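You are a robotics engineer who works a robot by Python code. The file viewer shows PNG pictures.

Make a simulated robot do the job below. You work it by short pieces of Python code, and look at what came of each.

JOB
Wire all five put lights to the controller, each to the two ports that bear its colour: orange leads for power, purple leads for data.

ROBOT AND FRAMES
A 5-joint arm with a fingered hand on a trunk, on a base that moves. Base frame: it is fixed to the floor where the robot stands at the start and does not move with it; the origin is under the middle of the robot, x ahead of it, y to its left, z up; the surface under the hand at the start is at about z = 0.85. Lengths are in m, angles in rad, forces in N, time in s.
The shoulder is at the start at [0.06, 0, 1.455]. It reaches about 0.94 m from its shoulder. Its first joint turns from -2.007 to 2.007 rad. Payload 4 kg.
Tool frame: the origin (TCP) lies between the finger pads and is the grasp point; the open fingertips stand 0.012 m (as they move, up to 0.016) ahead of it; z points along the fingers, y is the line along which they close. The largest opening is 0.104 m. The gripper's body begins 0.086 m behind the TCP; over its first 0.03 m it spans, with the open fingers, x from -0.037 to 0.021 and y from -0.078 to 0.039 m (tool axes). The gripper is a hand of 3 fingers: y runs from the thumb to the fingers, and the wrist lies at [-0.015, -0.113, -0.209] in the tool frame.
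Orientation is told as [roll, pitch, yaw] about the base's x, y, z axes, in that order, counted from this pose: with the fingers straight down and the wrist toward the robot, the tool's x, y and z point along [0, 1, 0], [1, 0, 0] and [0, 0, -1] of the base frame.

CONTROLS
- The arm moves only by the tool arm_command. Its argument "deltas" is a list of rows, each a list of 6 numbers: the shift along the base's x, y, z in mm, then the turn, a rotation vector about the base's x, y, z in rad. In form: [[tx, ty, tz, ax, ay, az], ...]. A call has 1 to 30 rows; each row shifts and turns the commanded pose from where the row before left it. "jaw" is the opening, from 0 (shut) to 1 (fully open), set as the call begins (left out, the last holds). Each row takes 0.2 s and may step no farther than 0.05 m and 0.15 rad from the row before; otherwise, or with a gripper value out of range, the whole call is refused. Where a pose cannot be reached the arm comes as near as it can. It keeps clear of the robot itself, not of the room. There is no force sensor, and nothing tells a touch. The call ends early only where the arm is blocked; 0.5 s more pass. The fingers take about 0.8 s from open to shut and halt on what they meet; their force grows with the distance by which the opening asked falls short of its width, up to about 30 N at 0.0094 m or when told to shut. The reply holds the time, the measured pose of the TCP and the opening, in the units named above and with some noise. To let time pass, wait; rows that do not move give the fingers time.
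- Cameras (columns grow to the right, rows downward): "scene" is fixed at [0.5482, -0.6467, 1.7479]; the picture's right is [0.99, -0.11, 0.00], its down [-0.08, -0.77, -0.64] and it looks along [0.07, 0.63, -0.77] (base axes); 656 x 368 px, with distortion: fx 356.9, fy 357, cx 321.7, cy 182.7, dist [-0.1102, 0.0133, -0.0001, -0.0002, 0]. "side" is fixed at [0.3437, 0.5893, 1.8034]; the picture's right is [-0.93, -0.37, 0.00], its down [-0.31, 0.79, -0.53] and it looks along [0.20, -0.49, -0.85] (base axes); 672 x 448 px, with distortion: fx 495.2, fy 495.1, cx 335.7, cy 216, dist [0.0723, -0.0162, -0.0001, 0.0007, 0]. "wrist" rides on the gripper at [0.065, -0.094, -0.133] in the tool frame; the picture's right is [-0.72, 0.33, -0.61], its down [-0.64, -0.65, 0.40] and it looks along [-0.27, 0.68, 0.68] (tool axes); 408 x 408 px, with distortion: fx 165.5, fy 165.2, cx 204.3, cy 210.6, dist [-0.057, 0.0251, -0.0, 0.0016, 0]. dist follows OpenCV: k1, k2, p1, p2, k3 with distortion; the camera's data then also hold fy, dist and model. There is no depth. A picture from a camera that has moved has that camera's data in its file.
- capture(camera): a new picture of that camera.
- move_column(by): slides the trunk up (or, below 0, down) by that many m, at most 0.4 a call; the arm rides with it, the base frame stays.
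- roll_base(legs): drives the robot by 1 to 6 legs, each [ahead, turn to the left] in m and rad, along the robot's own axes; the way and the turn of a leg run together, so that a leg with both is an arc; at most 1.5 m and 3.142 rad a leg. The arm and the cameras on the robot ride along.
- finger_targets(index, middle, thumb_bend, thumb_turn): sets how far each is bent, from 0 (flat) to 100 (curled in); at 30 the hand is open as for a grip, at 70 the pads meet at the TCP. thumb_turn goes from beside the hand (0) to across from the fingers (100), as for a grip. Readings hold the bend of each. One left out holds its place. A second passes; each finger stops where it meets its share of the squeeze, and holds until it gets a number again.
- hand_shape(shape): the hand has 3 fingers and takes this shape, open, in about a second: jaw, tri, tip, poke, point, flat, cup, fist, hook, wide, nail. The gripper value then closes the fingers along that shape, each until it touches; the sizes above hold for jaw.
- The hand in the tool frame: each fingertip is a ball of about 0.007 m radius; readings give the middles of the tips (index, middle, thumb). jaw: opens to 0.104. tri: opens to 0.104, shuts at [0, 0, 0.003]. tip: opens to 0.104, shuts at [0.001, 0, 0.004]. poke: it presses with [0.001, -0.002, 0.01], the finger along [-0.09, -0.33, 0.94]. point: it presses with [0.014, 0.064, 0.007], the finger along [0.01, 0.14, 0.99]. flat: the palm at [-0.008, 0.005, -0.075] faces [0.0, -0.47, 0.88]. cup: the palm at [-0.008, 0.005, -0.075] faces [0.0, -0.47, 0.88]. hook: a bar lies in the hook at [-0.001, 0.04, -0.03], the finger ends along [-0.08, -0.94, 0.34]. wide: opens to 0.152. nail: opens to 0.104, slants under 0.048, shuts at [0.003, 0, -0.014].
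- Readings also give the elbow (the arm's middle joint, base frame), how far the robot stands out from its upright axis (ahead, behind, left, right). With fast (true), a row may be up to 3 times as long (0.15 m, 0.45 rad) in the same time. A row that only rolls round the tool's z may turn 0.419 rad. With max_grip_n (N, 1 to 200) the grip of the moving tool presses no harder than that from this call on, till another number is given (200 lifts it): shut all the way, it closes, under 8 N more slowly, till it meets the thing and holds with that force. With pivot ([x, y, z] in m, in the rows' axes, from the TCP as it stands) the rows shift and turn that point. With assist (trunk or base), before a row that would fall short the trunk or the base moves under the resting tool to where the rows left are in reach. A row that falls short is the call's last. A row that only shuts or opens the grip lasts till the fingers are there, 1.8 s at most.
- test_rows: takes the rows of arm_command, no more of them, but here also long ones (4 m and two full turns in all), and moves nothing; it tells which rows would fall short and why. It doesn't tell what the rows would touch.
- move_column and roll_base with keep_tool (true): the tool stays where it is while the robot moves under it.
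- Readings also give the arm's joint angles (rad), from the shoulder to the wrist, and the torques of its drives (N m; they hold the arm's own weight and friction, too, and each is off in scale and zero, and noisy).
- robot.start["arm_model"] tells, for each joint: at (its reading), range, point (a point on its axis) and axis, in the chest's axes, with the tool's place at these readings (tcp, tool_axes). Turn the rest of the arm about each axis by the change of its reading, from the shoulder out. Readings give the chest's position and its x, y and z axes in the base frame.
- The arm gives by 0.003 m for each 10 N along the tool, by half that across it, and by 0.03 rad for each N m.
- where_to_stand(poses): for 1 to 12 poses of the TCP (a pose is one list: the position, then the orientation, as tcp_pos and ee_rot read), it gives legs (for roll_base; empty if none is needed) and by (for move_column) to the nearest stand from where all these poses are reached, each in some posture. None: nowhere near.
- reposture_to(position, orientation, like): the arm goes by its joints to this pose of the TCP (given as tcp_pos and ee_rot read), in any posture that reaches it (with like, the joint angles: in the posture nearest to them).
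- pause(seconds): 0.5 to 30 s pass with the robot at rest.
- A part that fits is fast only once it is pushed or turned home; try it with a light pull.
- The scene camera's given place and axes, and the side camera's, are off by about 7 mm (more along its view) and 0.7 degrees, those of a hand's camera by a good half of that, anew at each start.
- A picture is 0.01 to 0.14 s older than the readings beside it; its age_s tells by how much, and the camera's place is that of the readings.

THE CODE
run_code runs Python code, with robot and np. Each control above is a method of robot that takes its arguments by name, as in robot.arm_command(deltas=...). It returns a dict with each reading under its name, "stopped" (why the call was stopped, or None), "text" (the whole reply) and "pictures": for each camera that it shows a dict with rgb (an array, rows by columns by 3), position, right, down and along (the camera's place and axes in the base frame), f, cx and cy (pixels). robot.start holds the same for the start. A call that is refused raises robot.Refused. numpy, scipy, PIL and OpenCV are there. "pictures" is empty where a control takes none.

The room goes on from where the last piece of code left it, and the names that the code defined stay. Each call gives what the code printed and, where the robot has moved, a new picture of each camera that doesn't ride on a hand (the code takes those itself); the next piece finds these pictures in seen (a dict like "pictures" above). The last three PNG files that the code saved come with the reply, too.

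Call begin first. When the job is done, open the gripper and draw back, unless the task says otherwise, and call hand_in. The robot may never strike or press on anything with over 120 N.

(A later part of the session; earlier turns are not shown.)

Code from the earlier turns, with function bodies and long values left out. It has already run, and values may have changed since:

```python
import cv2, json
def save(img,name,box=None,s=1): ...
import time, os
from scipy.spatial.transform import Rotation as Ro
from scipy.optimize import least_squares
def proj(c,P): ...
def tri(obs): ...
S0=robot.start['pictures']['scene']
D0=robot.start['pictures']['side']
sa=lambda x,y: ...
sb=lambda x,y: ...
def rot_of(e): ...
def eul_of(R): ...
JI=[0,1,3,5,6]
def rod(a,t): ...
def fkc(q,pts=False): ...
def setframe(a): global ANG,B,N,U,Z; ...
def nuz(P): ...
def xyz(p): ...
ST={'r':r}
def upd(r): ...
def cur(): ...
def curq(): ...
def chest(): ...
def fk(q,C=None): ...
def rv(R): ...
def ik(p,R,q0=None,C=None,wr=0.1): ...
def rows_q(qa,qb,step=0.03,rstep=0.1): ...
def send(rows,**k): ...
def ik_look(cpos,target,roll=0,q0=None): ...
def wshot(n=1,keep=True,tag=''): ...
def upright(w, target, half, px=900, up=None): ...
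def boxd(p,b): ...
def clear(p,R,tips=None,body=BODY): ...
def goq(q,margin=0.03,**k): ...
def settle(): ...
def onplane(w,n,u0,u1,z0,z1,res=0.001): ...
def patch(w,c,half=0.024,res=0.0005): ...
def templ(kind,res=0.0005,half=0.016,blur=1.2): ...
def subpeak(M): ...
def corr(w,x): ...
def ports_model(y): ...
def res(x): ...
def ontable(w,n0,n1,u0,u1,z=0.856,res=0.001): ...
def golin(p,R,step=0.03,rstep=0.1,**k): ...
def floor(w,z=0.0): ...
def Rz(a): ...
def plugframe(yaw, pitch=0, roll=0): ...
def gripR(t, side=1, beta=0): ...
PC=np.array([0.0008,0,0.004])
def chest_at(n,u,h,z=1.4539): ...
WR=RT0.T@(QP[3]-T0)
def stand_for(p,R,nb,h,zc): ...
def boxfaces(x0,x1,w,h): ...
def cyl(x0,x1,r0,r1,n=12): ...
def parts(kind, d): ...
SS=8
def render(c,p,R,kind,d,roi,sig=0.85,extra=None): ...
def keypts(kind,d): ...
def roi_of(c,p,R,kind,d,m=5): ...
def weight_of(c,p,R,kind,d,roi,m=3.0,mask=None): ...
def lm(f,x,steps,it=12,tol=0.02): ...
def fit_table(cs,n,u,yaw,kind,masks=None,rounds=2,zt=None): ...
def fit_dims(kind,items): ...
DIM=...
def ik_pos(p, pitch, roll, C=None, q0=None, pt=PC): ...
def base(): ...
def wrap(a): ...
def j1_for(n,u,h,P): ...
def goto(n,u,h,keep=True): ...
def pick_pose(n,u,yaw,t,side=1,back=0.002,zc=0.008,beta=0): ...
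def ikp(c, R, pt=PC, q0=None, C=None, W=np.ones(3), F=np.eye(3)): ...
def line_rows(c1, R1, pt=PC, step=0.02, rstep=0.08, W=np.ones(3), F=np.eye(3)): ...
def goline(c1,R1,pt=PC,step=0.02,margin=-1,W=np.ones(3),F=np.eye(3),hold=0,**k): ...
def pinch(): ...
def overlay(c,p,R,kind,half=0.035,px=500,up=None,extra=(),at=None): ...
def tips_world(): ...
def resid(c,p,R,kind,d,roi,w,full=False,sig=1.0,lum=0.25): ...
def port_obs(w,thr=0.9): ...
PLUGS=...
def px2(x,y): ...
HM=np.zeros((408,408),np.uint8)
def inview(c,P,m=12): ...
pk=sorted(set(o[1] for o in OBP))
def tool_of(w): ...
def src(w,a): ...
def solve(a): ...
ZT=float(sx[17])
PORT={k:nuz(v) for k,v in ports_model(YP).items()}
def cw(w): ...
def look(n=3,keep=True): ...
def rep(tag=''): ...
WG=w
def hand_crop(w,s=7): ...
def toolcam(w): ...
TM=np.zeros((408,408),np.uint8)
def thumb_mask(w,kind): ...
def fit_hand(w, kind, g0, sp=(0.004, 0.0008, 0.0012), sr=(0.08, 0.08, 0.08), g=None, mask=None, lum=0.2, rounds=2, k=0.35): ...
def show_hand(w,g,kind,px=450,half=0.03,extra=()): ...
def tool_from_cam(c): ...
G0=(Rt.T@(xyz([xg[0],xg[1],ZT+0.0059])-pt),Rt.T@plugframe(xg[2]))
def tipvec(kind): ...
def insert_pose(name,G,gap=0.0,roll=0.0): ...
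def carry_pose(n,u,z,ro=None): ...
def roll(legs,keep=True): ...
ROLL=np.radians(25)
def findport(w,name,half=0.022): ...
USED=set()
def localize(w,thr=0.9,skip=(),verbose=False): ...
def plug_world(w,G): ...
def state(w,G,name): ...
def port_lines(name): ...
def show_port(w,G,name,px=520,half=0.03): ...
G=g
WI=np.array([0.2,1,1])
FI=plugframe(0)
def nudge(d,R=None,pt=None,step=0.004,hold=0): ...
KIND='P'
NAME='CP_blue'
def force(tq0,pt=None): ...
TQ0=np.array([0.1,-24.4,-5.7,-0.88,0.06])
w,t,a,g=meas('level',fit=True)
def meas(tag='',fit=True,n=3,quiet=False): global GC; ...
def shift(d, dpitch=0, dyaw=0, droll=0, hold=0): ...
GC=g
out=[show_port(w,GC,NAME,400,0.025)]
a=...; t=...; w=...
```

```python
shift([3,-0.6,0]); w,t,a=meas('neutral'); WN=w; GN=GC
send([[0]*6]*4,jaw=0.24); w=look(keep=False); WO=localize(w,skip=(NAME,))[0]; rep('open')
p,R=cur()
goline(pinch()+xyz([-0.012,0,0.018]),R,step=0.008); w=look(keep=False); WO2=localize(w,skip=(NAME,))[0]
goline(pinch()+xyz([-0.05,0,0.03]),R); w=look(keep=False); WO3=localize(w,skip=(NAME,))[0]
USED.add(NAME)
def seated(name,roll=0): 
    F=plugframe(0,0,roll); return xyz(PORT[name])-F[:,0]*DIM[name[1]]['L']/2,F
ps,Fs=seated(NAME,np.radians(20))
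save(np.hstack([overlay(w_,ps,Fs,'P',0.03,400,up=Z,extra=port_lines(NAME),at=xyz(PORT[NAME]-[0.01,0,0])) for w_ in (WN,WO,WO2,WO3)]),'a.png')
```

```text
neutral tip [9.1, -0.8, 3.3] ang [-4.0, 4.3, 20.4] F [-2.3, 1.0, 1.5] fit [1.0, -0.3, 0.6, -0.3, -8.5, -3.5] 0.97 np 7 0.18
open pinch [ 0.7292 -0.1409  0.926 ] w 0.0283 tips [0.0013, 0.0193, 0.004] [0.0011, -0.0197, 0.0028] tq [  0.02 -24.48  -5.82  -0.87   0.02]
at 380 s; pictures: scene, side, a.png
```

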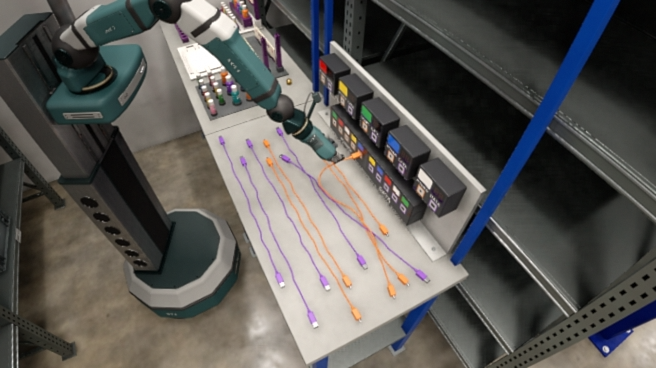

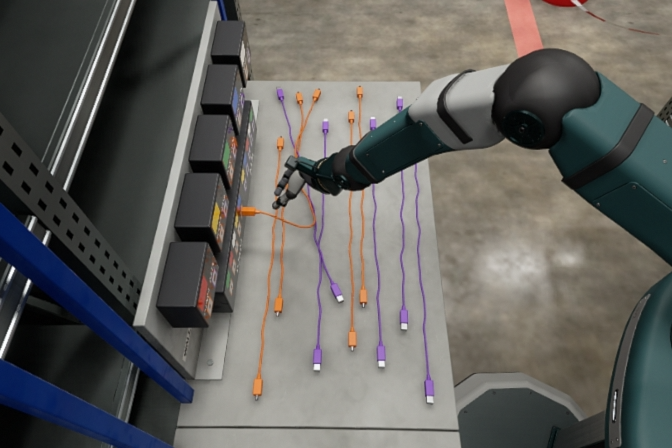

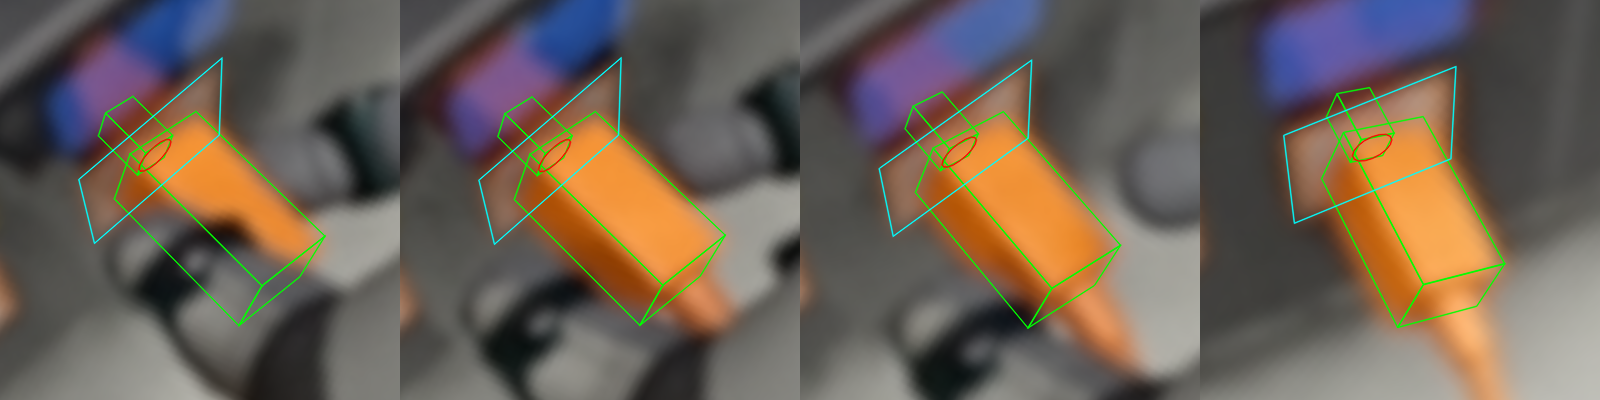

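```python
NL=18
def render(c,p,R,kind,d,roi,sig=0.85,extra=None):
    x0,y0,x1,y1=roi; lab=np.zeros(((y1-y0)*SS,(x1-x0)*SS),np.uint8)
    eye=R.T@(c['position']-p); PR=parts(kind,d); L=d['L']/2
    order=[0,1,3,2] if abs(eye[0])<=L else ([3,2,1,0] if eye[0]<0 else [0,1,2,3])
    def pw(P): return np.round(((proj(c,P)-[x0,y0]+0.5)*SS-0.5)*16).astype(np.int32)
    def pix(V): return pw(p+V@R.T)
    for P,l in c.get('bg',()): cv2.fillConvexPoly(lab,cv2.convexHull(pw(P)),l,8,4)
    if 'plane' in c:   # the part of the tip that is inside the port is hidden
        pn,p0=c['plane']; room=((p0-p)@pn)/(R[:,0]@pn)-L
        if room<d['tl']: d=dict(d); d['tl']=max(room,0.0011); PR=parts(kind,d)
    for i in order:
        ty,G_,l=PR[i]
        if ty=='box':
            for j,(V,n) in enumerate(G_):
                if (eye-V[0])@n>0: cv2.fillConvexPoly(lab,pix(V),l+j,8,4)
        else: cv2.fillConvexPoly(lab,cv2.convexHull(pix(G_)),l,8,4)
    M=[]; present=np.bincount(lab.ravel(),minlength=NL)
    for l in range(NL):
        if not present[l]: M.append(np.zeros((y1-y0,x1-x0),np.float32)); continue
        m=cv2.resize((lab==l).astype(np.float32),(x1-x0,y1-y0),interpolation=cv2.INTER_AREA); M.append(cv2.GaussianBlur(m,(0,0),sig))
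    return np.array(M)
def resid(c,p,R,kind,d,roi,w,full=False,sig=1.0,lum=0.25):
    x0,y0,x1,y1=roi; I=np.asarray(c['rgb'],np.float32)[y0:y1,x0:x1]; M=render(c,p,R,kind,d,roi,sig)
    yy,xx=np.mgrid[-1:1:(y1-y0)*1j,-1:1:(x1-x0)*1j]
    A=np.concatenate([M,[M[0]*xx,M[0]*yy]]).reshape(NL+2,-1).T; s=w.ravel()>0
    As=A[s]; Is=I.reshape(-1,3)[s]; mu=Is.mean(0)
    co=np.linalg.solve(As.T@As+0.02*np.eye(NL+2),As.T@(Is-mu))
    if full: return I,(A@co+mu).reshape(I.shape)
    e=As@co+mu-Is; y=e.mean(1,keepdims=True)
    e=(e-(1-lum)*y).ravel()/10
    return e/(1+(e/1.5)**2)**0.25
def port_bg(name):
    c=PORT[name]; sq=lambda a,b:xyz(c+np.array([[0,a,b],[0,-a,b],[0,-a,-b],[0,a,-b]]))
    return [(sq(0.0138,0.0138),14),(sq(0.011,0.011),15),(port_lines(name)[1][0],16)]
def with_port(w,name):
    c=dict(w); c['bg']=port_bg(name); c['plane']=(N,xyz(PORT[name])); return c
def fit_seated(ws,name,roll=0,masks=None,prior=(0.004,0.004,0.004,0.3,0.1,0.1),lum=0.25):
    kind=name[1]; d=DIM[kind]; p0,F0=seated(name,roll); cs=[with_port(w,name) for w in ws]
    def pose(x):
        F=Ro.from_rotvec(xyz(x[3:])).as_matrix()@F0; return xyz(PORT[name]+x[:3])-F[:,0]*d['L']/2,F
    x=np.zeros(6)
    for k in range(2):
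        S=[]
        for i,c in enumerate(cs):
            roi=roi_of(c,*pose(x),kind,d,7); S.append((c,roi,weight_of(c,*pose(x),kind,d,roi,3,None if masks is None else masks[i])))
        x,e,H=lm(lambda x:np.concatenate([0.35*resid(c,*pose(x),kind,d,roi,w,lum=lum) for c,roi,w in S]+[x/prior]),x,[0.0003]*3+[0.02]*3)
    return x*([1000]*3+[57.3]*3),e/0.35,pose(x)
WS=[WO3]
goline(pinch()+xyz([-0.03,0,0.02]),cur()[1])
for c_,pi_,ro in [([0.66,-0.19,0.96],0.5,0.0),([0.65,-0.17,0.97],0.2,0.3),([0.66,-0.17,0.97],0.6,2.0)]:
    q,e=ik_pos(xyz(c_),pi_,ro)
    if e<0.003 and goq(q,margin=0.02): w=look(); w,k,e=localize(w); WS.append(w); print(k,e,nuz(w['position'])-PORT[NAME],inview(w,xyz(PORT[NAME]-[0.02,0,0]),8))
for w in WS: print(fit_seated([w],NAME,np.radians(20))[:2])
x,e,ps=fit_seated(WS,NAME,np.radians(20)); print(x,e)
save(np.hstack([overlay(w_,*ps,'P',0.03,400,up=Z,extra=port_lines(NAME),at=xyz(PORT[NAME]-[0.01,0,0])) for w_ in WS]),'a.png')
pt_,Rt_=tool_from_cam(WN); gt=(Rt_.T@(ps[0]-pt_),Rt_.T@ps[1]); print('true in hand vs G0',G0[1].T@(gt[0]-G0[0])*1000,np.degrees(rv(G0[1].T@gt[1])),'fit',G0[1].T@(GN[0]-G0[0])*1000,np.degrees(rv(G0[1].T@GN[1])),'G',G0[1].T@(G[0]-G0[0])*1000,np.degrees(rv(G0[1].T@G[1])))
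```

```text
6 0.08499310263043634 [-0.1637  0.0974  0.1197] True
10 0.11075635441208548 [-0.1875  0.1241  0.104 ] True
13 0.08723187388309923 [-0.191   0.009   0.1914] False
(array([-2.5211,  0.3239,  2.4776,  1.6767,  4.4711, -3.2606]), np.float64(0.6543880944598224))
(array([-3.3304,  0.2693,  1.2891, -0.9133,  1.0462, -4.7555]), np.float64(0.501714409656365))
(array([-2.0661, -0.8529,  0.4048, -1.7228,  0.0163, -4.9908]), np.float64(0.5442583737550868))
(array([-3.3025, -0.3779,  1.8438,  5.5148,  0.9784, -3.102 ]), np.float64(0.5446472532143626))
[-1.4519 -0.5875  0.293  -0.0602 -0.9606 -3.2077] 0.5703720413040738
true in hand vs G0 [-0.2403 -1.0321 -1.0131] [ 1.3792 -6.2123 -6.9929] fit [ 1.3513 -0.1146  0.3813] [ 1.5548 -9.6578 -6.6488] G [ 0.3714  0.2426 -0.2343] [ 2.0769 -1.234  -3.0306]
at 391 s; pictures: scene, side, a.png
```

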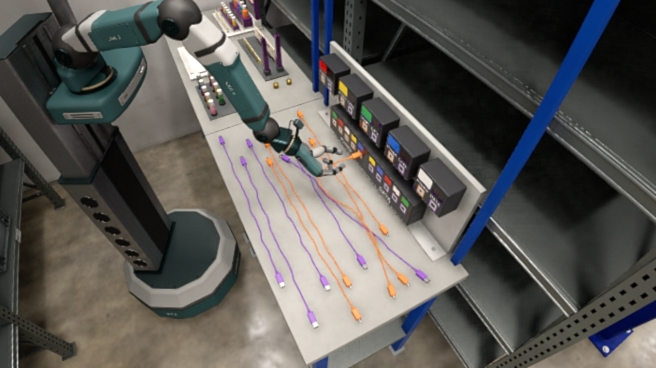

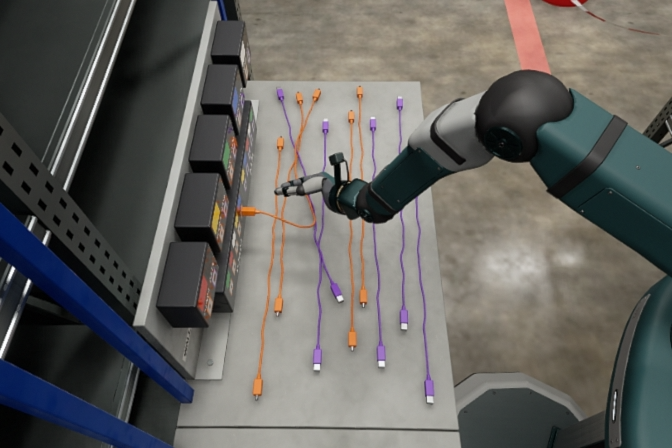

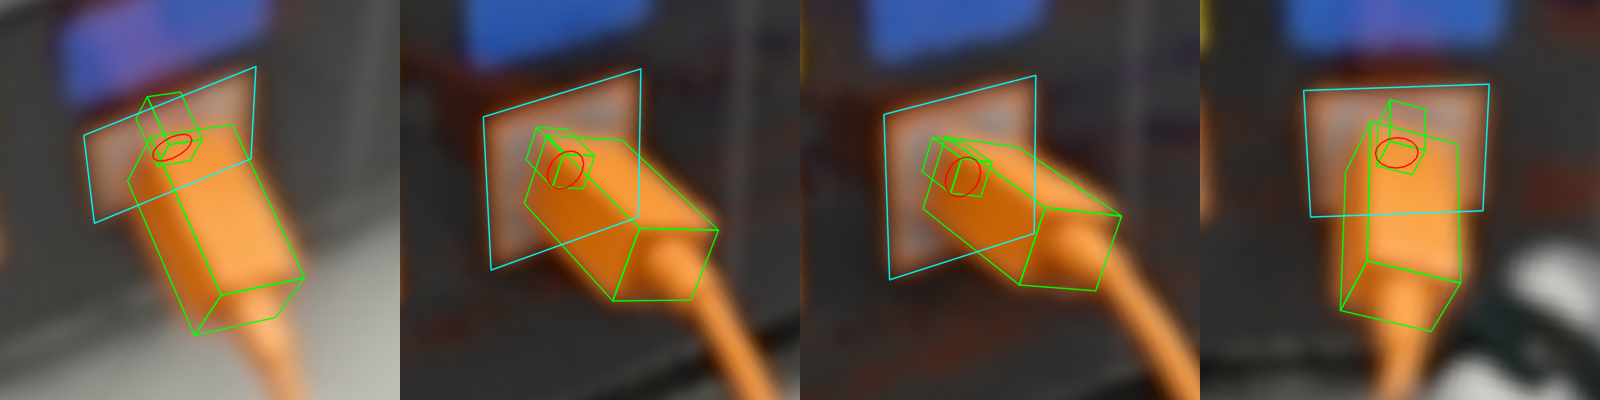

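```python
def grid(im,n0,n1,u0,u1,res,step=0.1):
    im=np.clip(im,0,255).astype(np.uint8).copy()
    for n in np.arange(np.ceil(n0/step)*step,n1,step):
        y=int((n1-n)/res); cv2.line(im,(0,y),(12,y),(255,255,0),1); cv2.putText(im,'%.2f'%n,(14,y+4),0,0.4,(0,0,0),1)
        for u in np.arange(np.floor(u0/step)*step,u1,-step): cv2.drawMarker(im,(int((u0-u)/res),y),(0,120,0),cv2.MARKER_CROSS,7,1)
    for u in np.arange(np.floor(u0/step)*step,u1,-step):
        x=int((u0-u)/res); cv2.putText(im,'%.2f'%u,(x-15,im.shape[0]-5),0,0.4,(0,0,0),1)
    return im
def fixed(name,n=4):
    ims=[robot.capture(camera=name)['pictures'][name] for i in range(n)]; c=dict(ims[-1]); c['rgb']=np.mean([i['rgb'].astype(np.float32) for i in ims],0)
    return corr(c,FX[name]) if name in FX else c
FX={}
# calibrate the side and scene cameras on the plugs as they lay at the start
for name,c0 in (('side',D0),('scene',S0)):
    c=dict(c0); P=[];uv=[]
    for k in pk:
        kind,n,u,y=PLUGS[k]; Pw=xyz([n,u,ZT+0.006]); I=np.asarray(c['rgb'],np.float32)
        ch=np.clip((I[...,0]-I[...,2]) if kind=='P' else (I[...,0]+I[...,2]-2*I[...,1]),0,None); ch=cv2.GaussianBlur(ch,(0,0),2.5)
        x0,y0=proj(c,Pw)[0].round().astype(int); i,j,s_=subpeak(ch[y0-9:y0+10,x0-9:x0+10])
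        if s_>0: P.append(Pw); uv.append([x0-9+i,y0-9+j])
    s=least_squares(lambda x:np.r_[(proj(corr(c,x),P)-uv).ravel()/0.7,x/[0.007,0.007,0.012,0.012,0.012,0.012]],np.zeros(6),loss='soft_l1',x_scale=0.01)
    FX[name]=s.x; print(name,len(P),s.x,np.std(proj(corr(c,s.x),P)-uv,0))
def topview(c,n0=0.3,n1=0.78,u0=0.3,u1=-0.63,res=0.0007,z=None): return grid(ontable(c,n0,n1,u0,u1,z=ZT+0.004 if z is None else z,res=res),n0,n1,u0,u1,res)
def stow():
    c=nuz(pinch())
    if c[2]<0.99 or c[0]>0.66: goline(xyz([min(c[0],0.62),c[1],max(c[2],1.0)]),cur()[1])
    q=curq(); qs=np.array([np.clip(q[0],-0.6,0.6),0.45,2.35,-0.2,0.5]); return goq(qs,margin=0.03)
print(nuz(fk(np.array([0,0.45,2.35,-0.2,0.5]))[0]))
stow(); print(ST['r']['stands out'],nuz(pinch()))
save(topview(fixed('side')),'a.png')
```

```text
side 16 [ 0.0015  0.0069  0.0082 -0.0125  0.0081  0.0012] [0.3673 0.3442]
scene 16 [ 0.0013  0.0024 -0.0063  0.0017  0.0084  0.0035] [2.5703 2.2861]
[0.4775 0.0611 1.0618]
[0.536, 0.286, 0.326, 0.326] [ 0.4326 -0.0161  1.0577]
at 396 s; pictures: scene, side, a.png
```

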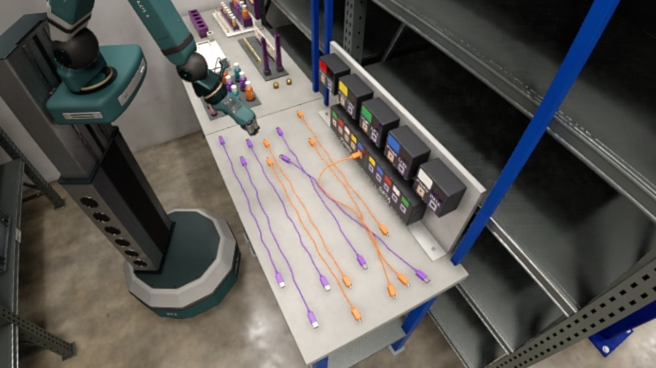

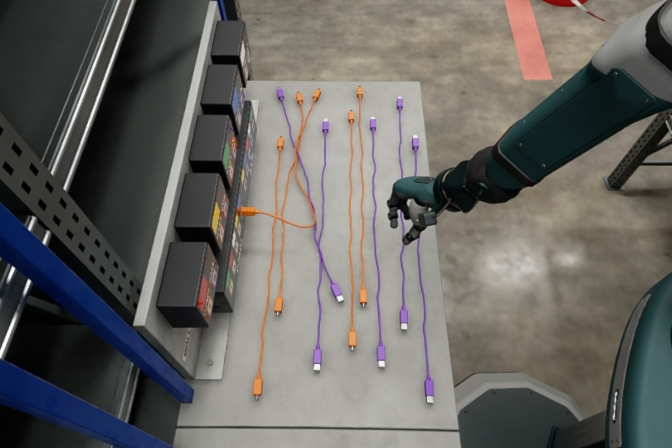

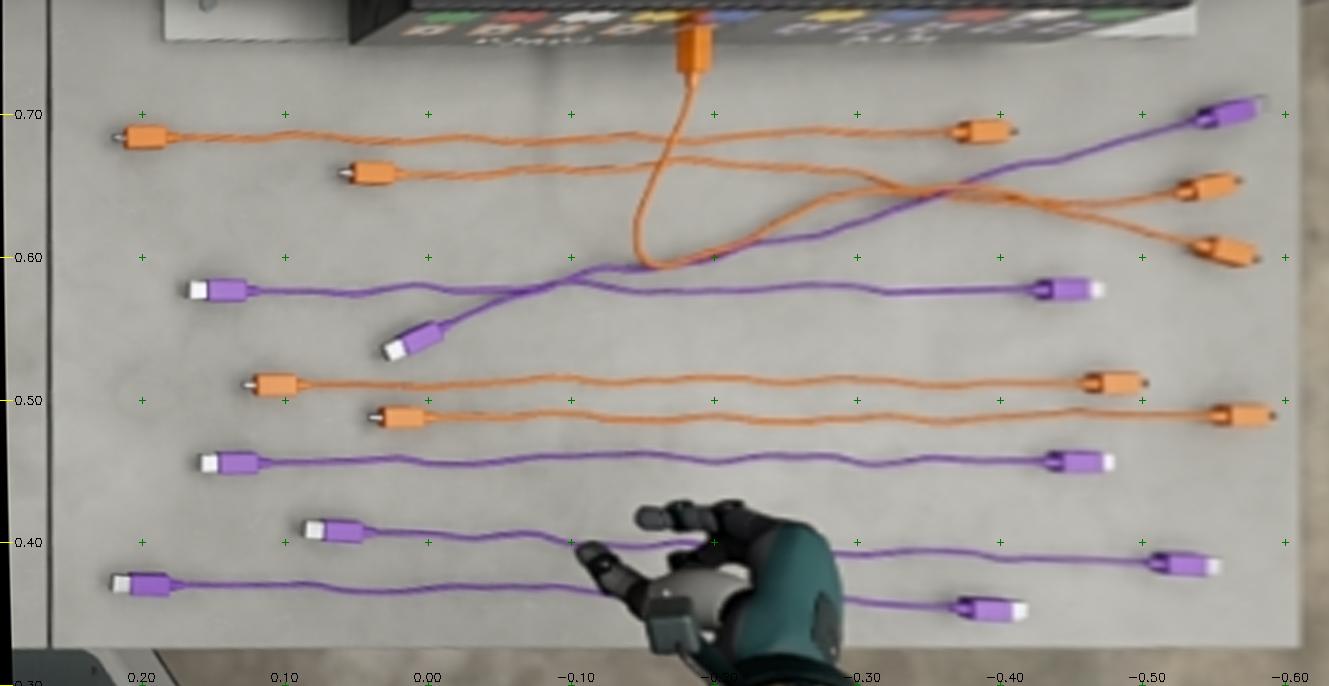

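```python
def lin(w,gam):
    c=dict(w); I=np.asarray(w['rgb'],np.float32); c['rgb']=255*(np.clip(I,0,255)/255)**gam; return c
for gam in (1.0,1.6,2.2):
    print(gam,[np.round(fit_seated([lin(w,gam)],NAME,np.radians(20))[0][:3],1).tolist() for w in WS],fit_seated([lin(w,gam) for w in WS],NAME,np.radians(20))[:2])
    x,e,ps=fit_seated([lin(w,gam) for w in WS],NAME,np.radians(20))
    for w_,m in ((WN,TM.astype(np.float32)),(WO,TM.astype(np.float32)),(WO2,None)):
        print('   ',fit_seated([lin(w_,gam)],NAME,np.radians(20),masks=[m],prior=(0.004,0.002,0.0004,0.1,0.1,0.1))[:2])
```

```text
1.0 [[-2.5, 0.3, 2.5], [-3.3, 0.3, 1.3], [-2.1, -0.9, 0.4], [-3.3, -0.4, 1.8]] (array([-1.4519, -0.5875,  0.293 , -0.0602, -0.9606, -3.2077]), np.float64(0.5703720412525176))
    (array([-0.3853, -0.3285, -0.0124,  0.0968,  1.4865, -3.6208]), np.float64(0.8473024533830122))
    (array([-0.888 , -0.4579, -0.0265, -1.2199,  3.3523, -3.5239]), np.float64(0.781311497030515))
    (array([-0.1428,  0.0925, -0.1267, -2.1173, -0.6178, -0.3746]), np.float64(0.7993926744179275))
1.6 [[-1.6, 0.0, 0.4], [-1.8, -0.3, 0.3], [-0.2, -1.8, -0.4], [-2.4, -0.3, 0.6]] (array([-1.2048, -0.491 ,  0.1629, -0.0076, -0.625 , -2.8239]), np.float64(0.552036210959459))
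    (array([-0.5477, -0.0574, -0.0225,  0.2029,  1.326 , -3.0659]), np.float64(0.7843026168101621))
    (array([-0.9741,  0.0224, -0.0264, -0.5009,  3.1553, -2.6141]), np.float64(0.7130983691049516))
    (array([-0.4362,  0.3718, -0.1156, -1.9878,  0.1634,  0.1136]), np.float64(0.7448563814679857))
2.2 [[-0.9, -0.1, -1.2], [2.2, -2.4, -2.6], [1.5, -2.6, -1.2], [0.9, -0.5, -2.6]] (array([-0.942 , -0.4   , -0.1613, -0.247 , -0.0929, -2.4564]), np.float64(0.5572461359354339))
    (array([-0.5861,  0.2031, -0.0022,  1.3883,  0.3746, -2.5137]), np.float64(0.6833316504811435))
    (array([-0.9535,  0.3607, -0.0541,  0.9867,  1.6454, -1.5798]), np.float64(0.6098402895229273))
    (array([-0.4398,  0.629 , -0.1515, -1.2522, -0.7147,  0.9931]), np.float64(0.6795340067578851))
at 396 s; pictures: none, as the robot has not moved
```

```python
GAM=1.9
ZC=1.23
def stow():
    c=nuz(pinch())
    if c[2]<0.99 or c[0]>0.66: goline(xyz([min(c[0],0.62),c[1],max(c[2],1.0)]),cur()[1])
    q=curq(); qs=np.array([np.clip(q[0],-0.6,0.6),0.15,2.3,-0.15,np.clip(q[4],-1,1)]); return goq(qs,margin=0.03)
def trunk(z,keep=True):
    d=z-chest()[0][2]
    if abs(d)>0.015: upd(robot.move_column(by=float(d),keep_tool=keep))
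def side_fit(kind,n,u,yaw,c=None):
    c=c or fixed('side',3); x,e=fit_table([lin(c,GAM)],n,u,yaw,kind,rounds=3); return x,e
def seed(p,R,C=None):
    C=C or chest(); best=None
    w=C[1].T@(p+R@WR-C[0])-[0.06,0,0]; j1=-np.arctan2(w[1],w[0])
    for j7 in (-2.2,-1,0,1,2.2):
        q,e,er=ikp(p+R@PC,R,q0=np.array([j1,1.0,1.3,-0.2,j7]),C=C); s=e*100+np.linalg.norm(er)
        if best is None or s<best[0]-1e-6: best=(s,q,e,er)
    return best[1:]
def plan_stand(p,R,nb=0.025,zc=None,h=None):
    psi=stand_for(p,R,nb,0,1)[1]; h=0.45*np.sign(psi) if h is None else h
    ub,psi,d,wz=stand_for(p,R,nb,h,1); zc=chest()[0][2] if zc is None else zc
    return (nb,ub,h),dict(psi=round(np.degrees(psi),1),d=round(d,3),reach=round(np.hypot(d,zc-wz),3))
def go_pick(kind,n,u,yaw,t,side=1,beta=0,nb=0.025,h=None):
    p,R=pick_pose(n,u,yaw,t,side,beta=beta); st,info=plan_stand(p,R,nb,h=h); print('stand',np.round(st,3),info)
    if info['reach']>0.685: raise RuntimeError('too far')
    b=base()
    if abs(b[1]-st[1])>0.015 or abs(b[2]-st[2])>0.2:
        stow(); assert goto(*st,keep=False)
    print('base',np.round(base(),3))
def hover(kind,n,u,yaw,t,side=1,beta=0,jaw=0.27,up=0.028):
    p,R=pick_pose(n,u,yaw,t,side,beta=beta); F=plugframe(yaw); c=p+R@PC
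    off=-0.035*F[:,0] if side>0 else 0.012*F[:,0]-0.02*F[:,1]
    if np.linalg.norm(pinch()-c)>0.08:
        q,e,er=seed(p+off+[0,0,0.09],R); assert e<0.002
        assert goq(q,margin=0.015,jaw=jaw) is not None
    goline(c+off+[0,0,up],R,jaw=jaw); w=look()
    x,e=fit_table([lin(w,GAM)],n,u,yaw,kind,masks=[HM.astype(np.float32)],rounds=3); print('hover fit',x[:2],np.degrees(x[2]).round(1),round(e,2))
    return x,e,w
def grab(kind,x,t,side=1,beta=0,back=0.002,zc=0.008,gn=30):
    global G0,G,GC,KIND,WG
    KIND=kind; p,R=pick_pose(*x,t,side,back=back,zc=zc,beta=beta); c=p+R@PC
    goline(c+[0,0,0.018],R); r=goline(c+[0,0,0.005],R,step=0.007); settle(); tq=np.array(ST['r']['joint torques'])[JI]
    goline(c,R,step=0.003); settle(); print('down',(nuz(pinch()-c)*1000).round(1),'dtq',(np.array(ST['r']['joint torques'])[JI]-tq).round(1),'rot err',np.degrees(nuz(rv(cur()[1]@R.T))).round(1))
    send([[0]*6]*3,jaw=0.0,max_grip_n=gn); WG=look(keep=False); rep('closed')
    xg,e=fit_table([lin(WG,GAM)],*x,kind,masks=[(TM if side>0 else TM2).astype(np.float32)]); print('closed fit',((xg[:2]-x[:2])*1000).round(1),np.degrees(xg[2]-x[2]).round(1),round(e,2))
    pt,Rt=tool_from_cam(WG); G0=(Rt.T@(xyz([xg[0],xg[1],ZT+DIM[kind]['H']/2])-pt),Rt.T@plugframe(xg[2]))
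    print('G0 vs pinch',(G0[1].T@(G0[0]-PC)*1000).round(1))
    send([[0,0,3,0,0,0]]*2+[[0,0,8,0,0,0]]*3); w=look(keep=False); rep('lifted')
    G,dx,e,sd=fit_hand(lin(w,GAM),kind,G0,mask=(TM if side>0 else TM2).astype(np.float32)); GC=G; print('lift fit',dx.round(1),round(e,2))
    return [show_hand(WG,G0,kind,400),show_hand(w,G,kind,400)]
print(nuz(fk(np.array([0,0.15,2.3,-0.15,0.5]))[0]))
trunk(ZC); stow(); print(nuz(pinch()),ST['r']['stands out'])
kind,n,u,y=PLUGS['o2L']; T=np.radians(47); t0=time.time()
go_pick(kind,n,u,np.radians(y),T)
x,e,w=hover(kind,n,u,np.radians(y),T); print(time.time()-t0)
save(overlay(w,xyz([x[0],x[1],ZT+0.006]),plugframe(x[2]),'P',0.05,450),'a.png')
```

```text
[0.5364 0.0313 1.2142]
[ 0.4869 -0.0582  1.135 ] [0.593, 0.286, 0.326, 0.326]
stand [ 0.025 -0.567  0.45 ] {'psi': np.float64(42.1), 'd': np.float64(0.618), 'reach': np.float64(0.663)}
base [ 0.022 -0.544  0.438]
hover fit [0.6592 0.0385] 88.5 0.31
13.005011320114136
at 418 s; pictures: scene, side, a.png
```

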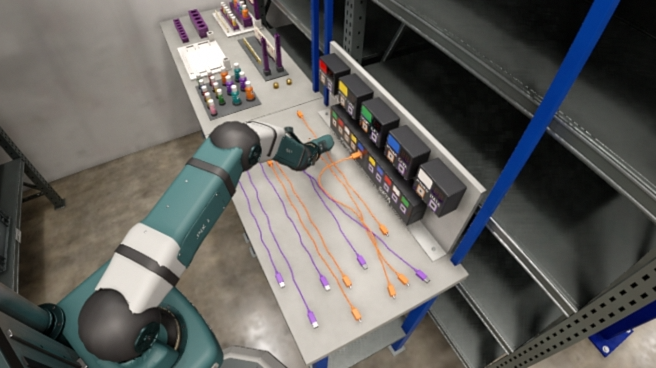

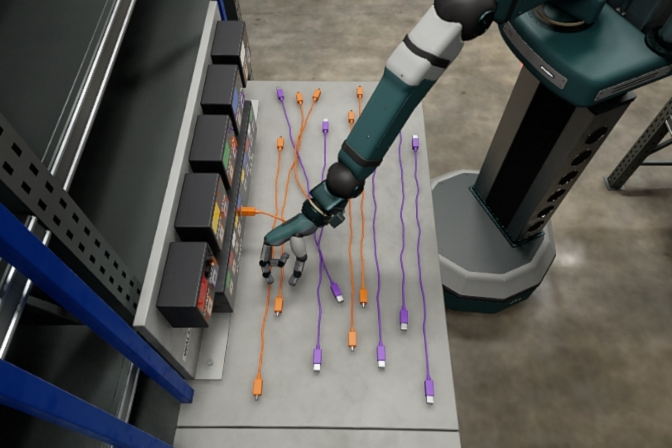

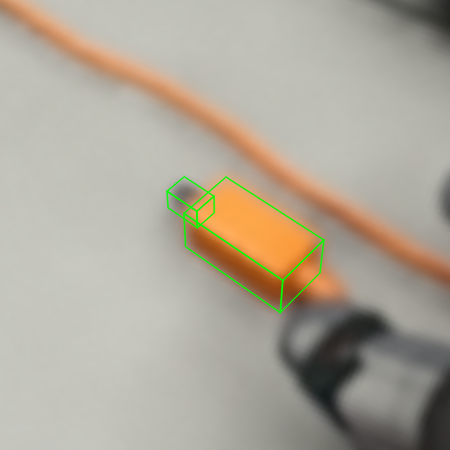

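```python
def goto(n,u,h,keep=True):
    assert n<=0.036 and -1.15<u<0.75
    n0,u0,h0=base(); L=np.hypot(n-n0,u-u0); p,R=cur(); W=nuz(p+R@WR)
    def turn(hh,tol):
        for i in range(2):
            d=hh-base()[2]
            if abs(d)>np.pi*1.2: d=wrap(d)
            if abs(d)>(0.004 if i==0 else tol) and roll([[0,d]],keep)['stopped']: return False
        return True
    if L>0.006:
        if abs(n-n0)<0.004: n=n0
        a=np.arctan2(u-u0,n-n0); opts=[]
        for sg,hh in [(1,a),(-1,wrap(a+np.pi))]:
            js=[j1_for(n0+(n-n0)*s,u0+(u-u0)*s,hh,W) for s in np.linspace(0,1,8)]
            ok=(not keep) or max(abs(j[0]) for j in js)<1.92
            opts.append((not ok,abs(hh-h0)+abs(h-hh),sg,hh))
        bad,_,sg,hh=min(opts)
        if bad: print('no way with the hand kept',opts); return False
        if not turn(hh,0.004/max(L,0.1)): return False
        for i in range(2):
            n1,u1,h1=base(); d=(n-n1)*np.cos(h1)+(u-u1)*np.sin(h1)
            if n1+d*np.cos(h1)>0.042: print('would come too near the table'); return False
            if abs(d)>0.006 and roll([[d,0]],keep)['stopped']: return False
    return turn(h,0.05)
send([[0]*6]*3,jaw=0.19)
x[0]-=0.001
out=grab('P',x,T); save(np.hstack(out),'a.png')
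```

```text
down [0.1 1.  0.2] dtq [-0.5  0.1  0.2  0.1  0. ] rot err [-0.4 -1.  -1.1]
closed pinch [0.6582 0.0375 0.8589] w 0.0111 tips [0.0013, 0.0107, 0.005] [0.0004, -0.0131, 0.0019] tq [ -0.52 -24.85  -6.02  -0.94   0.13]
closed fit [-0.4  1.4] 0.9 0.41
G0 vs pinch [ 2.6  0.6 -2.7]
lifted pinch [0.6592 0.0371 0.888 ] w 0.0111 tips [0.0013, 0.0107, 0.005] [0.0004, -0.0131, 0.0019] tq [ -0.36 -25.04  -6.36  -0.95   0.15]
lift fit [ 0.2 -0.3 -0.3 -2.9 -2.1 -0.5] 0.76
at 426 s; pictures: scene, side, a.png
```

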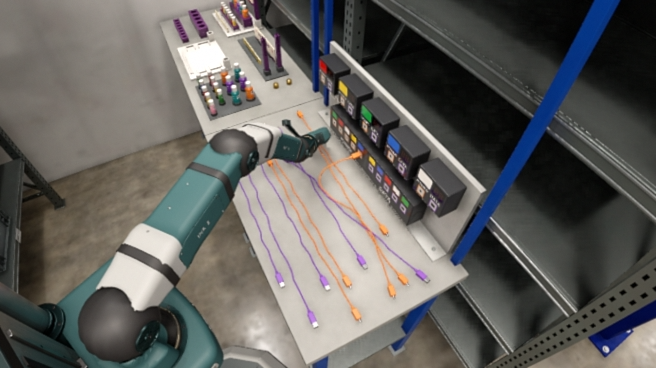

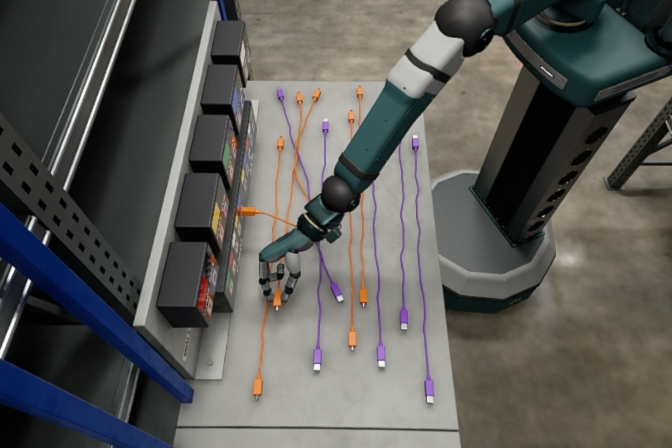

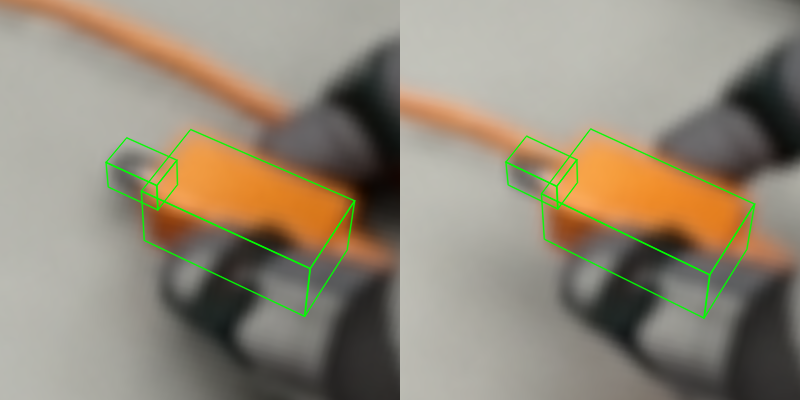

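```python
def carry(st,nc,uc,zc=0.965,reach=0.63):
    # drive to the stand st with the plug held still near (nc,uc), the roll axis upright
    n0,u0,h0=base(); sg=np.sign(st[1]-u0); span=np.sqrt(reach**2-(nc+0.02-0.025)**2)+0.05
    u1=uc if abs(uc-u0)<span else u0+np.sign(uc-u0)*span
    u2=uc if abs(uc-st[1])<span else st[1]+np.sign(uc-st[1])*span
    um=(u1+u2)/2; print('carry',round(u1,3),round(um,3),round(u2,3))
    carry_pose(nc,u1,zc,ro=np.clip(curq()[4],-1.4,1.4))
    if sg*(um-u0)>0.02 and sg*(st[1]-um)>0.02:
        assert goto(st[0],um,sg*np.pi/2)
        if abs(u2-u1)>0.01:
            assert not roll([[0,-sg*np.pi/2]])['stopped']; goline(xyz([nc,u2,zc]),cur()[1])
        assert not roll([[0,-sg*np.pi/2-base()[2]]])['stopped']
    assert goto(*st); print('base',np.round(base(),3),'t',ST['r']['clock'])
def insertion_stand(name,ro,nb=0.025,h=None):
    p,R,pt=insert_pose(name,G,0.0,ro); st,info=plan_stand(p,R,nb,h=h); print('insert stand',np.round(st,3),info,clear(p,R)); return st,info
def approach(name,ro):
    global NAME,ROLL,TQ0,GC,G
    NAME=name; ROLL=ro
    p,R,pt=insert_pose(name,G,0.085,ro); q,e,er=seed(p+[0,0,0.03],R); assert e<0.002
    assert goq(q,margin=0.015) is not None
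    p,R,pt=insert_pose(name,G,0.025,ro); goline(p+R@pt,R,pt,step=0.015,W=WI if KIND=='P' else np.ones(3),F=FI,margin=0.003)
    settle(); TQ0=np.array(ST['r']['joint torques'])[JI]
def fit_near(w,g,name,mask,gp=None):
    # the held plug, fitted in the world with the port drawn behind it; the prior is G
    pt,Rt=tool_from_cam(w); c=with_port(lin(w,GAM),name); d=DIM[KIND]; gp=gp or G
    p0,R0_=pt+Rt@gp[0],Rt@gp[1]; pose=lambda x:(p0+R0_@x[:3],R0_@Ro.from_rotvec(x[3:]).as_matrix())
    x=np.r_[gp[1].T@(g[0]-gp[0]),rv(gp[1].T@g[1])]; sg=np.array([0.003,0.0006,0.0006,0.04,0.12,0.06])
    for i in range(2):
        roi=roi_of(c,*pose(x),KIND,d,7); wt=weight_of(c,*pose(x),KIND,d,roi,3,mask)
        x,e,H=lm(lambda x:np.r_[0.35*resid(c,*pose(x),KIND,d,roi,wt,lum=0.25),x/sg],x,[0.0003]*3+[0.02]*3,it=6)
    p,R=pose(x); return (Rt.T@(p-pt),Rt.T@R),x*([1000]*3+[57.3]*3),e/0.35
SIDE=1
def meas(tag='',fit=True,n=2,quiet=False):
    global GC,FC
    w=look(n,keep=False); w,k,e=localize(w,skip=(NAME,)); s=''
    if fit: GC,dx,e2=fit_near(w,GC,NAME,(TM if SIDE>0 else TM2).astype(np.float32)); s='fit %s %.2f'%(dx.round(1).tolist(),e2)
    t,a=state(w,GC,NAME); FC=force(TQ0)
    if not quiet: print(tag,'tip',t.round(1).tolist(),'ang',a.round(1).tolist(),'F',FC.round(1).tolist(),s,'np',k,round(e,2))
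    return w,t,a
RO=np.radians(13); st,info=insertion_stand('CP_yellow',RO); t0=time.time()
goline(pinch()+xyz([-0.015,0.02,0.02]),cur()[1])
goline(pinch()+xyz([-0.05,-0.03,0.05]),cur()[1])
carry(st,0.5,-0.05)
approach('CP_yellow',RO); w,t,a=meas(); print(time.time()-t0)
save(np.hstack([show_port(w,GC,NAME,500,0.04),cv2.resize(w['rgb'],(500,500))]),'a.png')
```

```text
insert stand [ 0.025  0.404 -0.45 ] {'psi': np.float64(-39.6), 'd': np.float64(0.628), 'reach': np.float64(0.643)} (np.float64(0.0167), 'ctrl', 8)
carry -0.104 -0.07 -0.036
base [ 0.023  0.405 -0.475] t 502.9
 tip [-23.4, 0.3, 1.6] ang [-0.9, 1.7, 11.9] F [0.3, -0.7, -0.6] fit [0.5, -0.4, 0.3, -0.1, -2.0, -0.5] 0.45 np 9 0.09
116.98226928710938
at 509 s; pictures: scene, side, a.png
```

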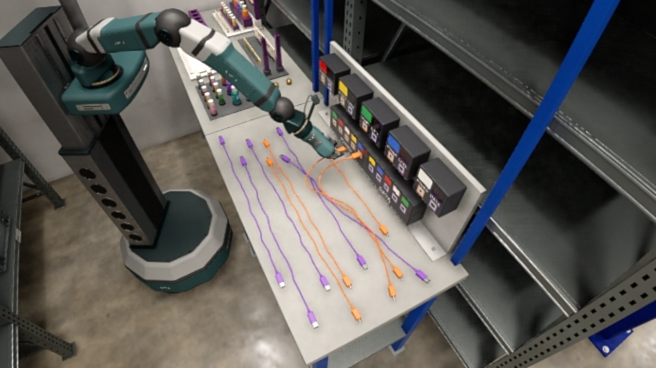

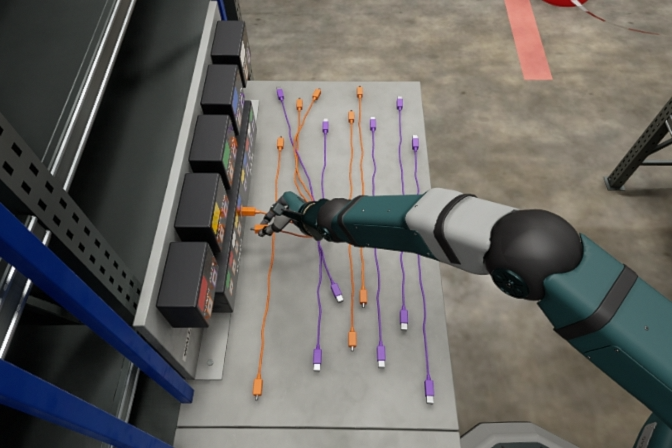

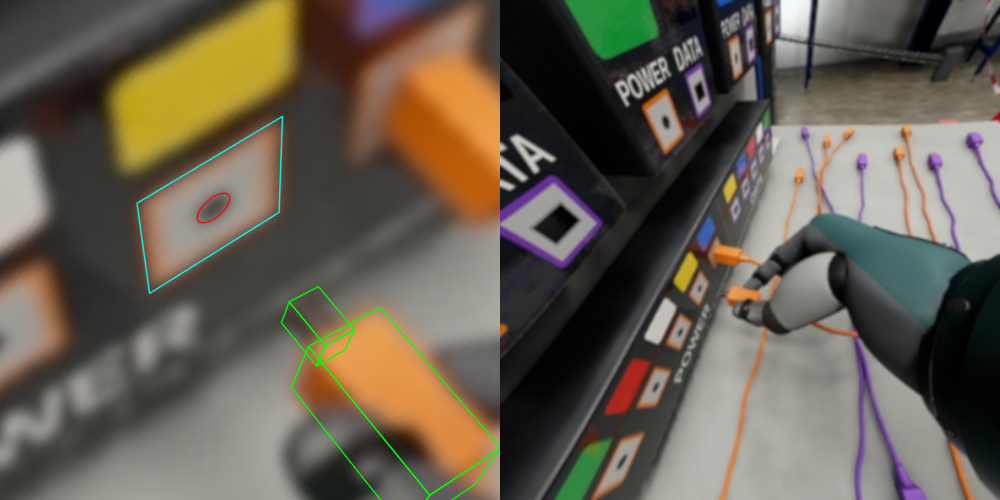

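```python
def align(aim=(0,0.3)):
    global G,TQ0
    w,t,a=meas('far',quiet=True); G=GC
    dr=-a[2] if KIND=='D' else 0
    shift([-8-t[0],aim[0]-t[1],aim[1]-t[2]],dpitch=-a[1],dyaw=-a[0],droll=dr); w,t,a=meas('8mm'); tq=[np.array(ST['r']['joint torques'])[JI]]
    shift([-4.5-t[0],aim[0]-t[1],aim[1]-t[2]]); w,t,a=meas('4mm'); tq.append(np.array(ST['r']['joint torques'])[JI])
    for i in range(3):
        if max(abs(aim[0]-t[1]),abs(aim[1]-t[2]))<0.45: break
        shift([min(0.7,-3-t[0]),0.8*(aim[0]-t[1]),0.8*(aim[1]-t[2])]); w,t,a=meas('adj'); tq.append(np.array(ST['r']['joint torques'])[JI])
    TQ0=np.mean(tq,0); G=GC
    return w,t,a
def push(t,a,steps=12,fmax=20):
    full=DIM[KIND]['tl']*1000; out=[]
    for i in range(steps):
        inside=t[0]>0.6
        d=[2.0,np.clip(0.25*a[0],-1,1) if inside else 0,np.clip(0.25*a[1],-1,1) if inside else 0]
        shift(d); w,t,a=meas('push')
        if t[0]>full-2.0: return 'in',w,t,a
        if t[0]<0.3 and FC[0]>7.5: return 'face',w,t,a
        if FC[0]>fmax or max(abs(a[0]),abs(a[1]))>9: return 'stuck',w,t,a
    return 'steps',w,t,a
w,t,a=align(); out=[show_port(w,GC,NAME,400,0.025)]
st_,w,t,a=push(t,a); print(st_); out.append(show_port(w,GC,NAME,400,0.025))
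out.append(upright(fixed('side',2),pinch(),0.07,400))
save(np.hstack(out),'a.png')
```

```text
8mm tip [-8.1, -1.0, -0.4] ang [-0.5, 0.1, 12.5] F [2.6, -1.4, -1.9] fit [-0.0, -0.1, -0.0, -0.2, -0.1, -0.4] 0.35 np 8 0.11
4mm tip [-4.2, -1.0, 0.7] ang [-2.9, 1.1, 14.5] F [0.5, -0.2, -0.3] fit [0.0, -0.4, 0.1, 1.6, -1.6, -2.6] 0.40 np 7 0.14
adj tip [-3.4, -0.4, 0.4] ang [-3.6, 1.0, 15.6] F [0.4, -0.4, -0.4] fit [0.3, -0.4, 0.2, 2.6, -1.7, -3.4] 0.44 np 8 0.11
push tip [-1.9, 0.5, -0.7] ang [-2.0, -1.0, 15.2] F [-1.3, 0.5, 1.1] fit [-0.8, 0.2, -0.2, -0.4, 2.4, 1.0] 0.37 np 8 0.11
push tip [0.0, -0.2, 0.8] ang [-3.2, 2.1, 15.7] F [-0.8, 0.8, 0.2] fit [-0.6, 0.2, -0.1, -0.1, -1.3, 0.7] 0.36 np 8 0.13
push tip [0.8, -0.2, 0.8] ang [-2.0, 0.9, 15.7] F [0.3, 2.2, 2.3] fit [-1.0, -0.1, 0.0, -0.2, 0.2, 1.6] 0.39 np 6 0.12
push tip [1.3, -0.5, 0.4] ang [-0.9, -1.8, 15.6] F [3.2, 2.4, 1.5] fit [-1.3, -0.1, -0.0, -0.4, 3.0, 1.9] 0.41 np 7 0.11
push tip [2.3, -0.4, 0.2] ang [0.0, -1.0, 15.4] F [3.6, 2.9, 2.1] fit [-1.9, -0.1, 0.0, -0.7, 2.7, 3.2] 0.48 np 6 0.16
push tip [2.9, -0.4, -0.1] ang [0.1, -1.0, 15.4] F [5.6, 2.9, 1.6] fit [-2.2, -0.0, 0.0, -0.8, 2.7, 3.3] 0.54 np 6 0.12
push tip [3.6, 0.0, 0.6] ang [1.2, 0.5, 15.8] F [9.9, 2.3, 0.2] fit [-2.4, -0.1, 0.1, -0.6, 1.5, 4.7] 0.64 np 5 0.11
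push tip [4.0, 0.0, 0.6] ang [1.9, -0.1, 16.3] F [12.8, 1.9, 0.0] fit [-2.7, -0.0, 0.0, -0.1, 2.3, 5.2] 0.62 np 7 0.1
push tip [7.8, 0.1, -0.1] ang [0.5, -2.6, 16.8] F [10.5, 1.0, -1.1] fit [-2.2, -0.0, 0.1, 0.4, 4.3, 3.0] 0.86 np 6 0.15
in
at 523 s; pictures: scene, side, a.png
```

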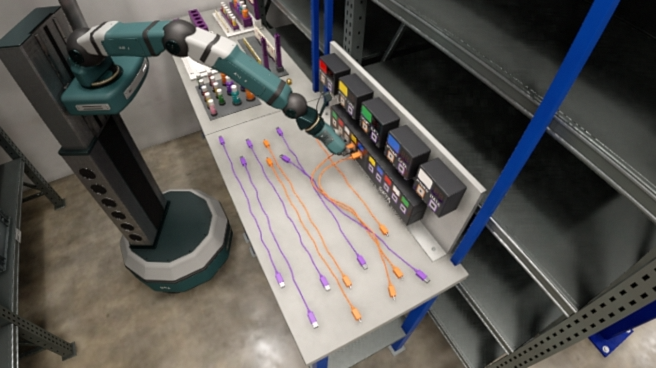

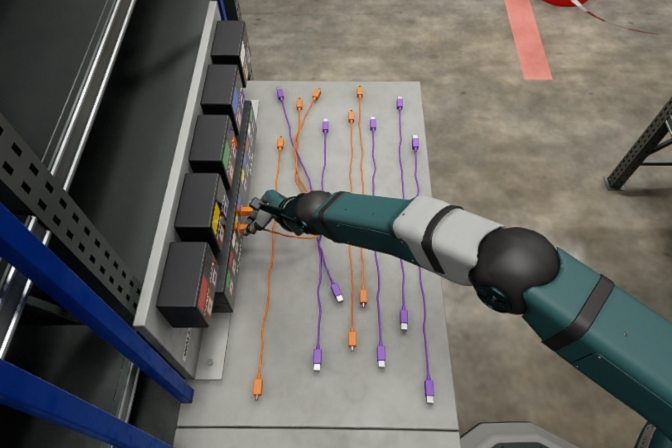

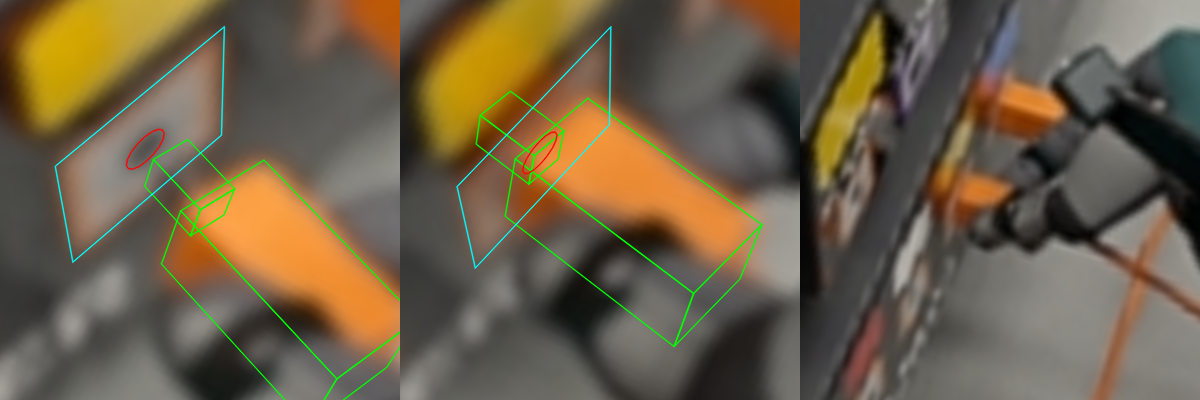

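```python
def finish(pull=-2.5):
    shift([2,0,0]); w,t0_,a=meas('press')
    for i in range(9):
        shift([-3 if FC[0]>4 else -2,0,0]); w,t,a=meas('pull',quiet=True)
        if FC[0]<pull or t[0]<t0_[0]-2: break
    print('pulled',FC.round(1),'tip',t.round(1),'held' if t[0]>t0_[0]-1.3 else 'CAME OUT')
    if t[0]<=t0_[0]-1.3: return False
    shift([float(np.clip(-FC[0]/1.6,0,3)),0,0]); return True
def release(jaw=0.215):
    send([[0]*6]*4,jaw=jaw); R=cur()[1]
    goline(pinch()+xyz([-0.012,0,0.02]),R,step=0.008); goline(pinch()+xyz([-0.05,0,0.03]),R)
    USED.add(NAME); w=look(keep=False); w=localize(w)[0]
    x,e,ps=fit_seated([lin(w,GAM)],NAME,ROLL,masks=[HM.astype(np.float32)],prior=(0.004,0.001,0.0004,0.1,0.06,0.06)); print('seated',NAME,x.round(1),round(e,2))
    return overlay(w,*ps,KIND,0.045,450,up=Z,extra=port_lines(NAME),at=xyz(PORT[NAME]-[0.01,0,0]))
if finish():
    im=release(); stow(); save(im,'a.png'); save(topview(fixed('side'),res=0.0009),'b.png')
```

```text
press tip [7.9, 0.2, -0.0] ang [1.0, -2.7, 17.3] F [13.4, 0.8, -0.7] fit [-2.7, -0.0, -0.0, 0.3, 4.7, 3.8] 0.88 np 6 0.1
pulled [-3.4  0.3  0.4] tip [ 8.2 -0.3 -0.1] held
seated CP_yellow [-1.6 -0.1 -0.  -2.8 -0.1 -2.5] 0.77
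at 537 s; pictures: scene, side, a.png, b.png
```

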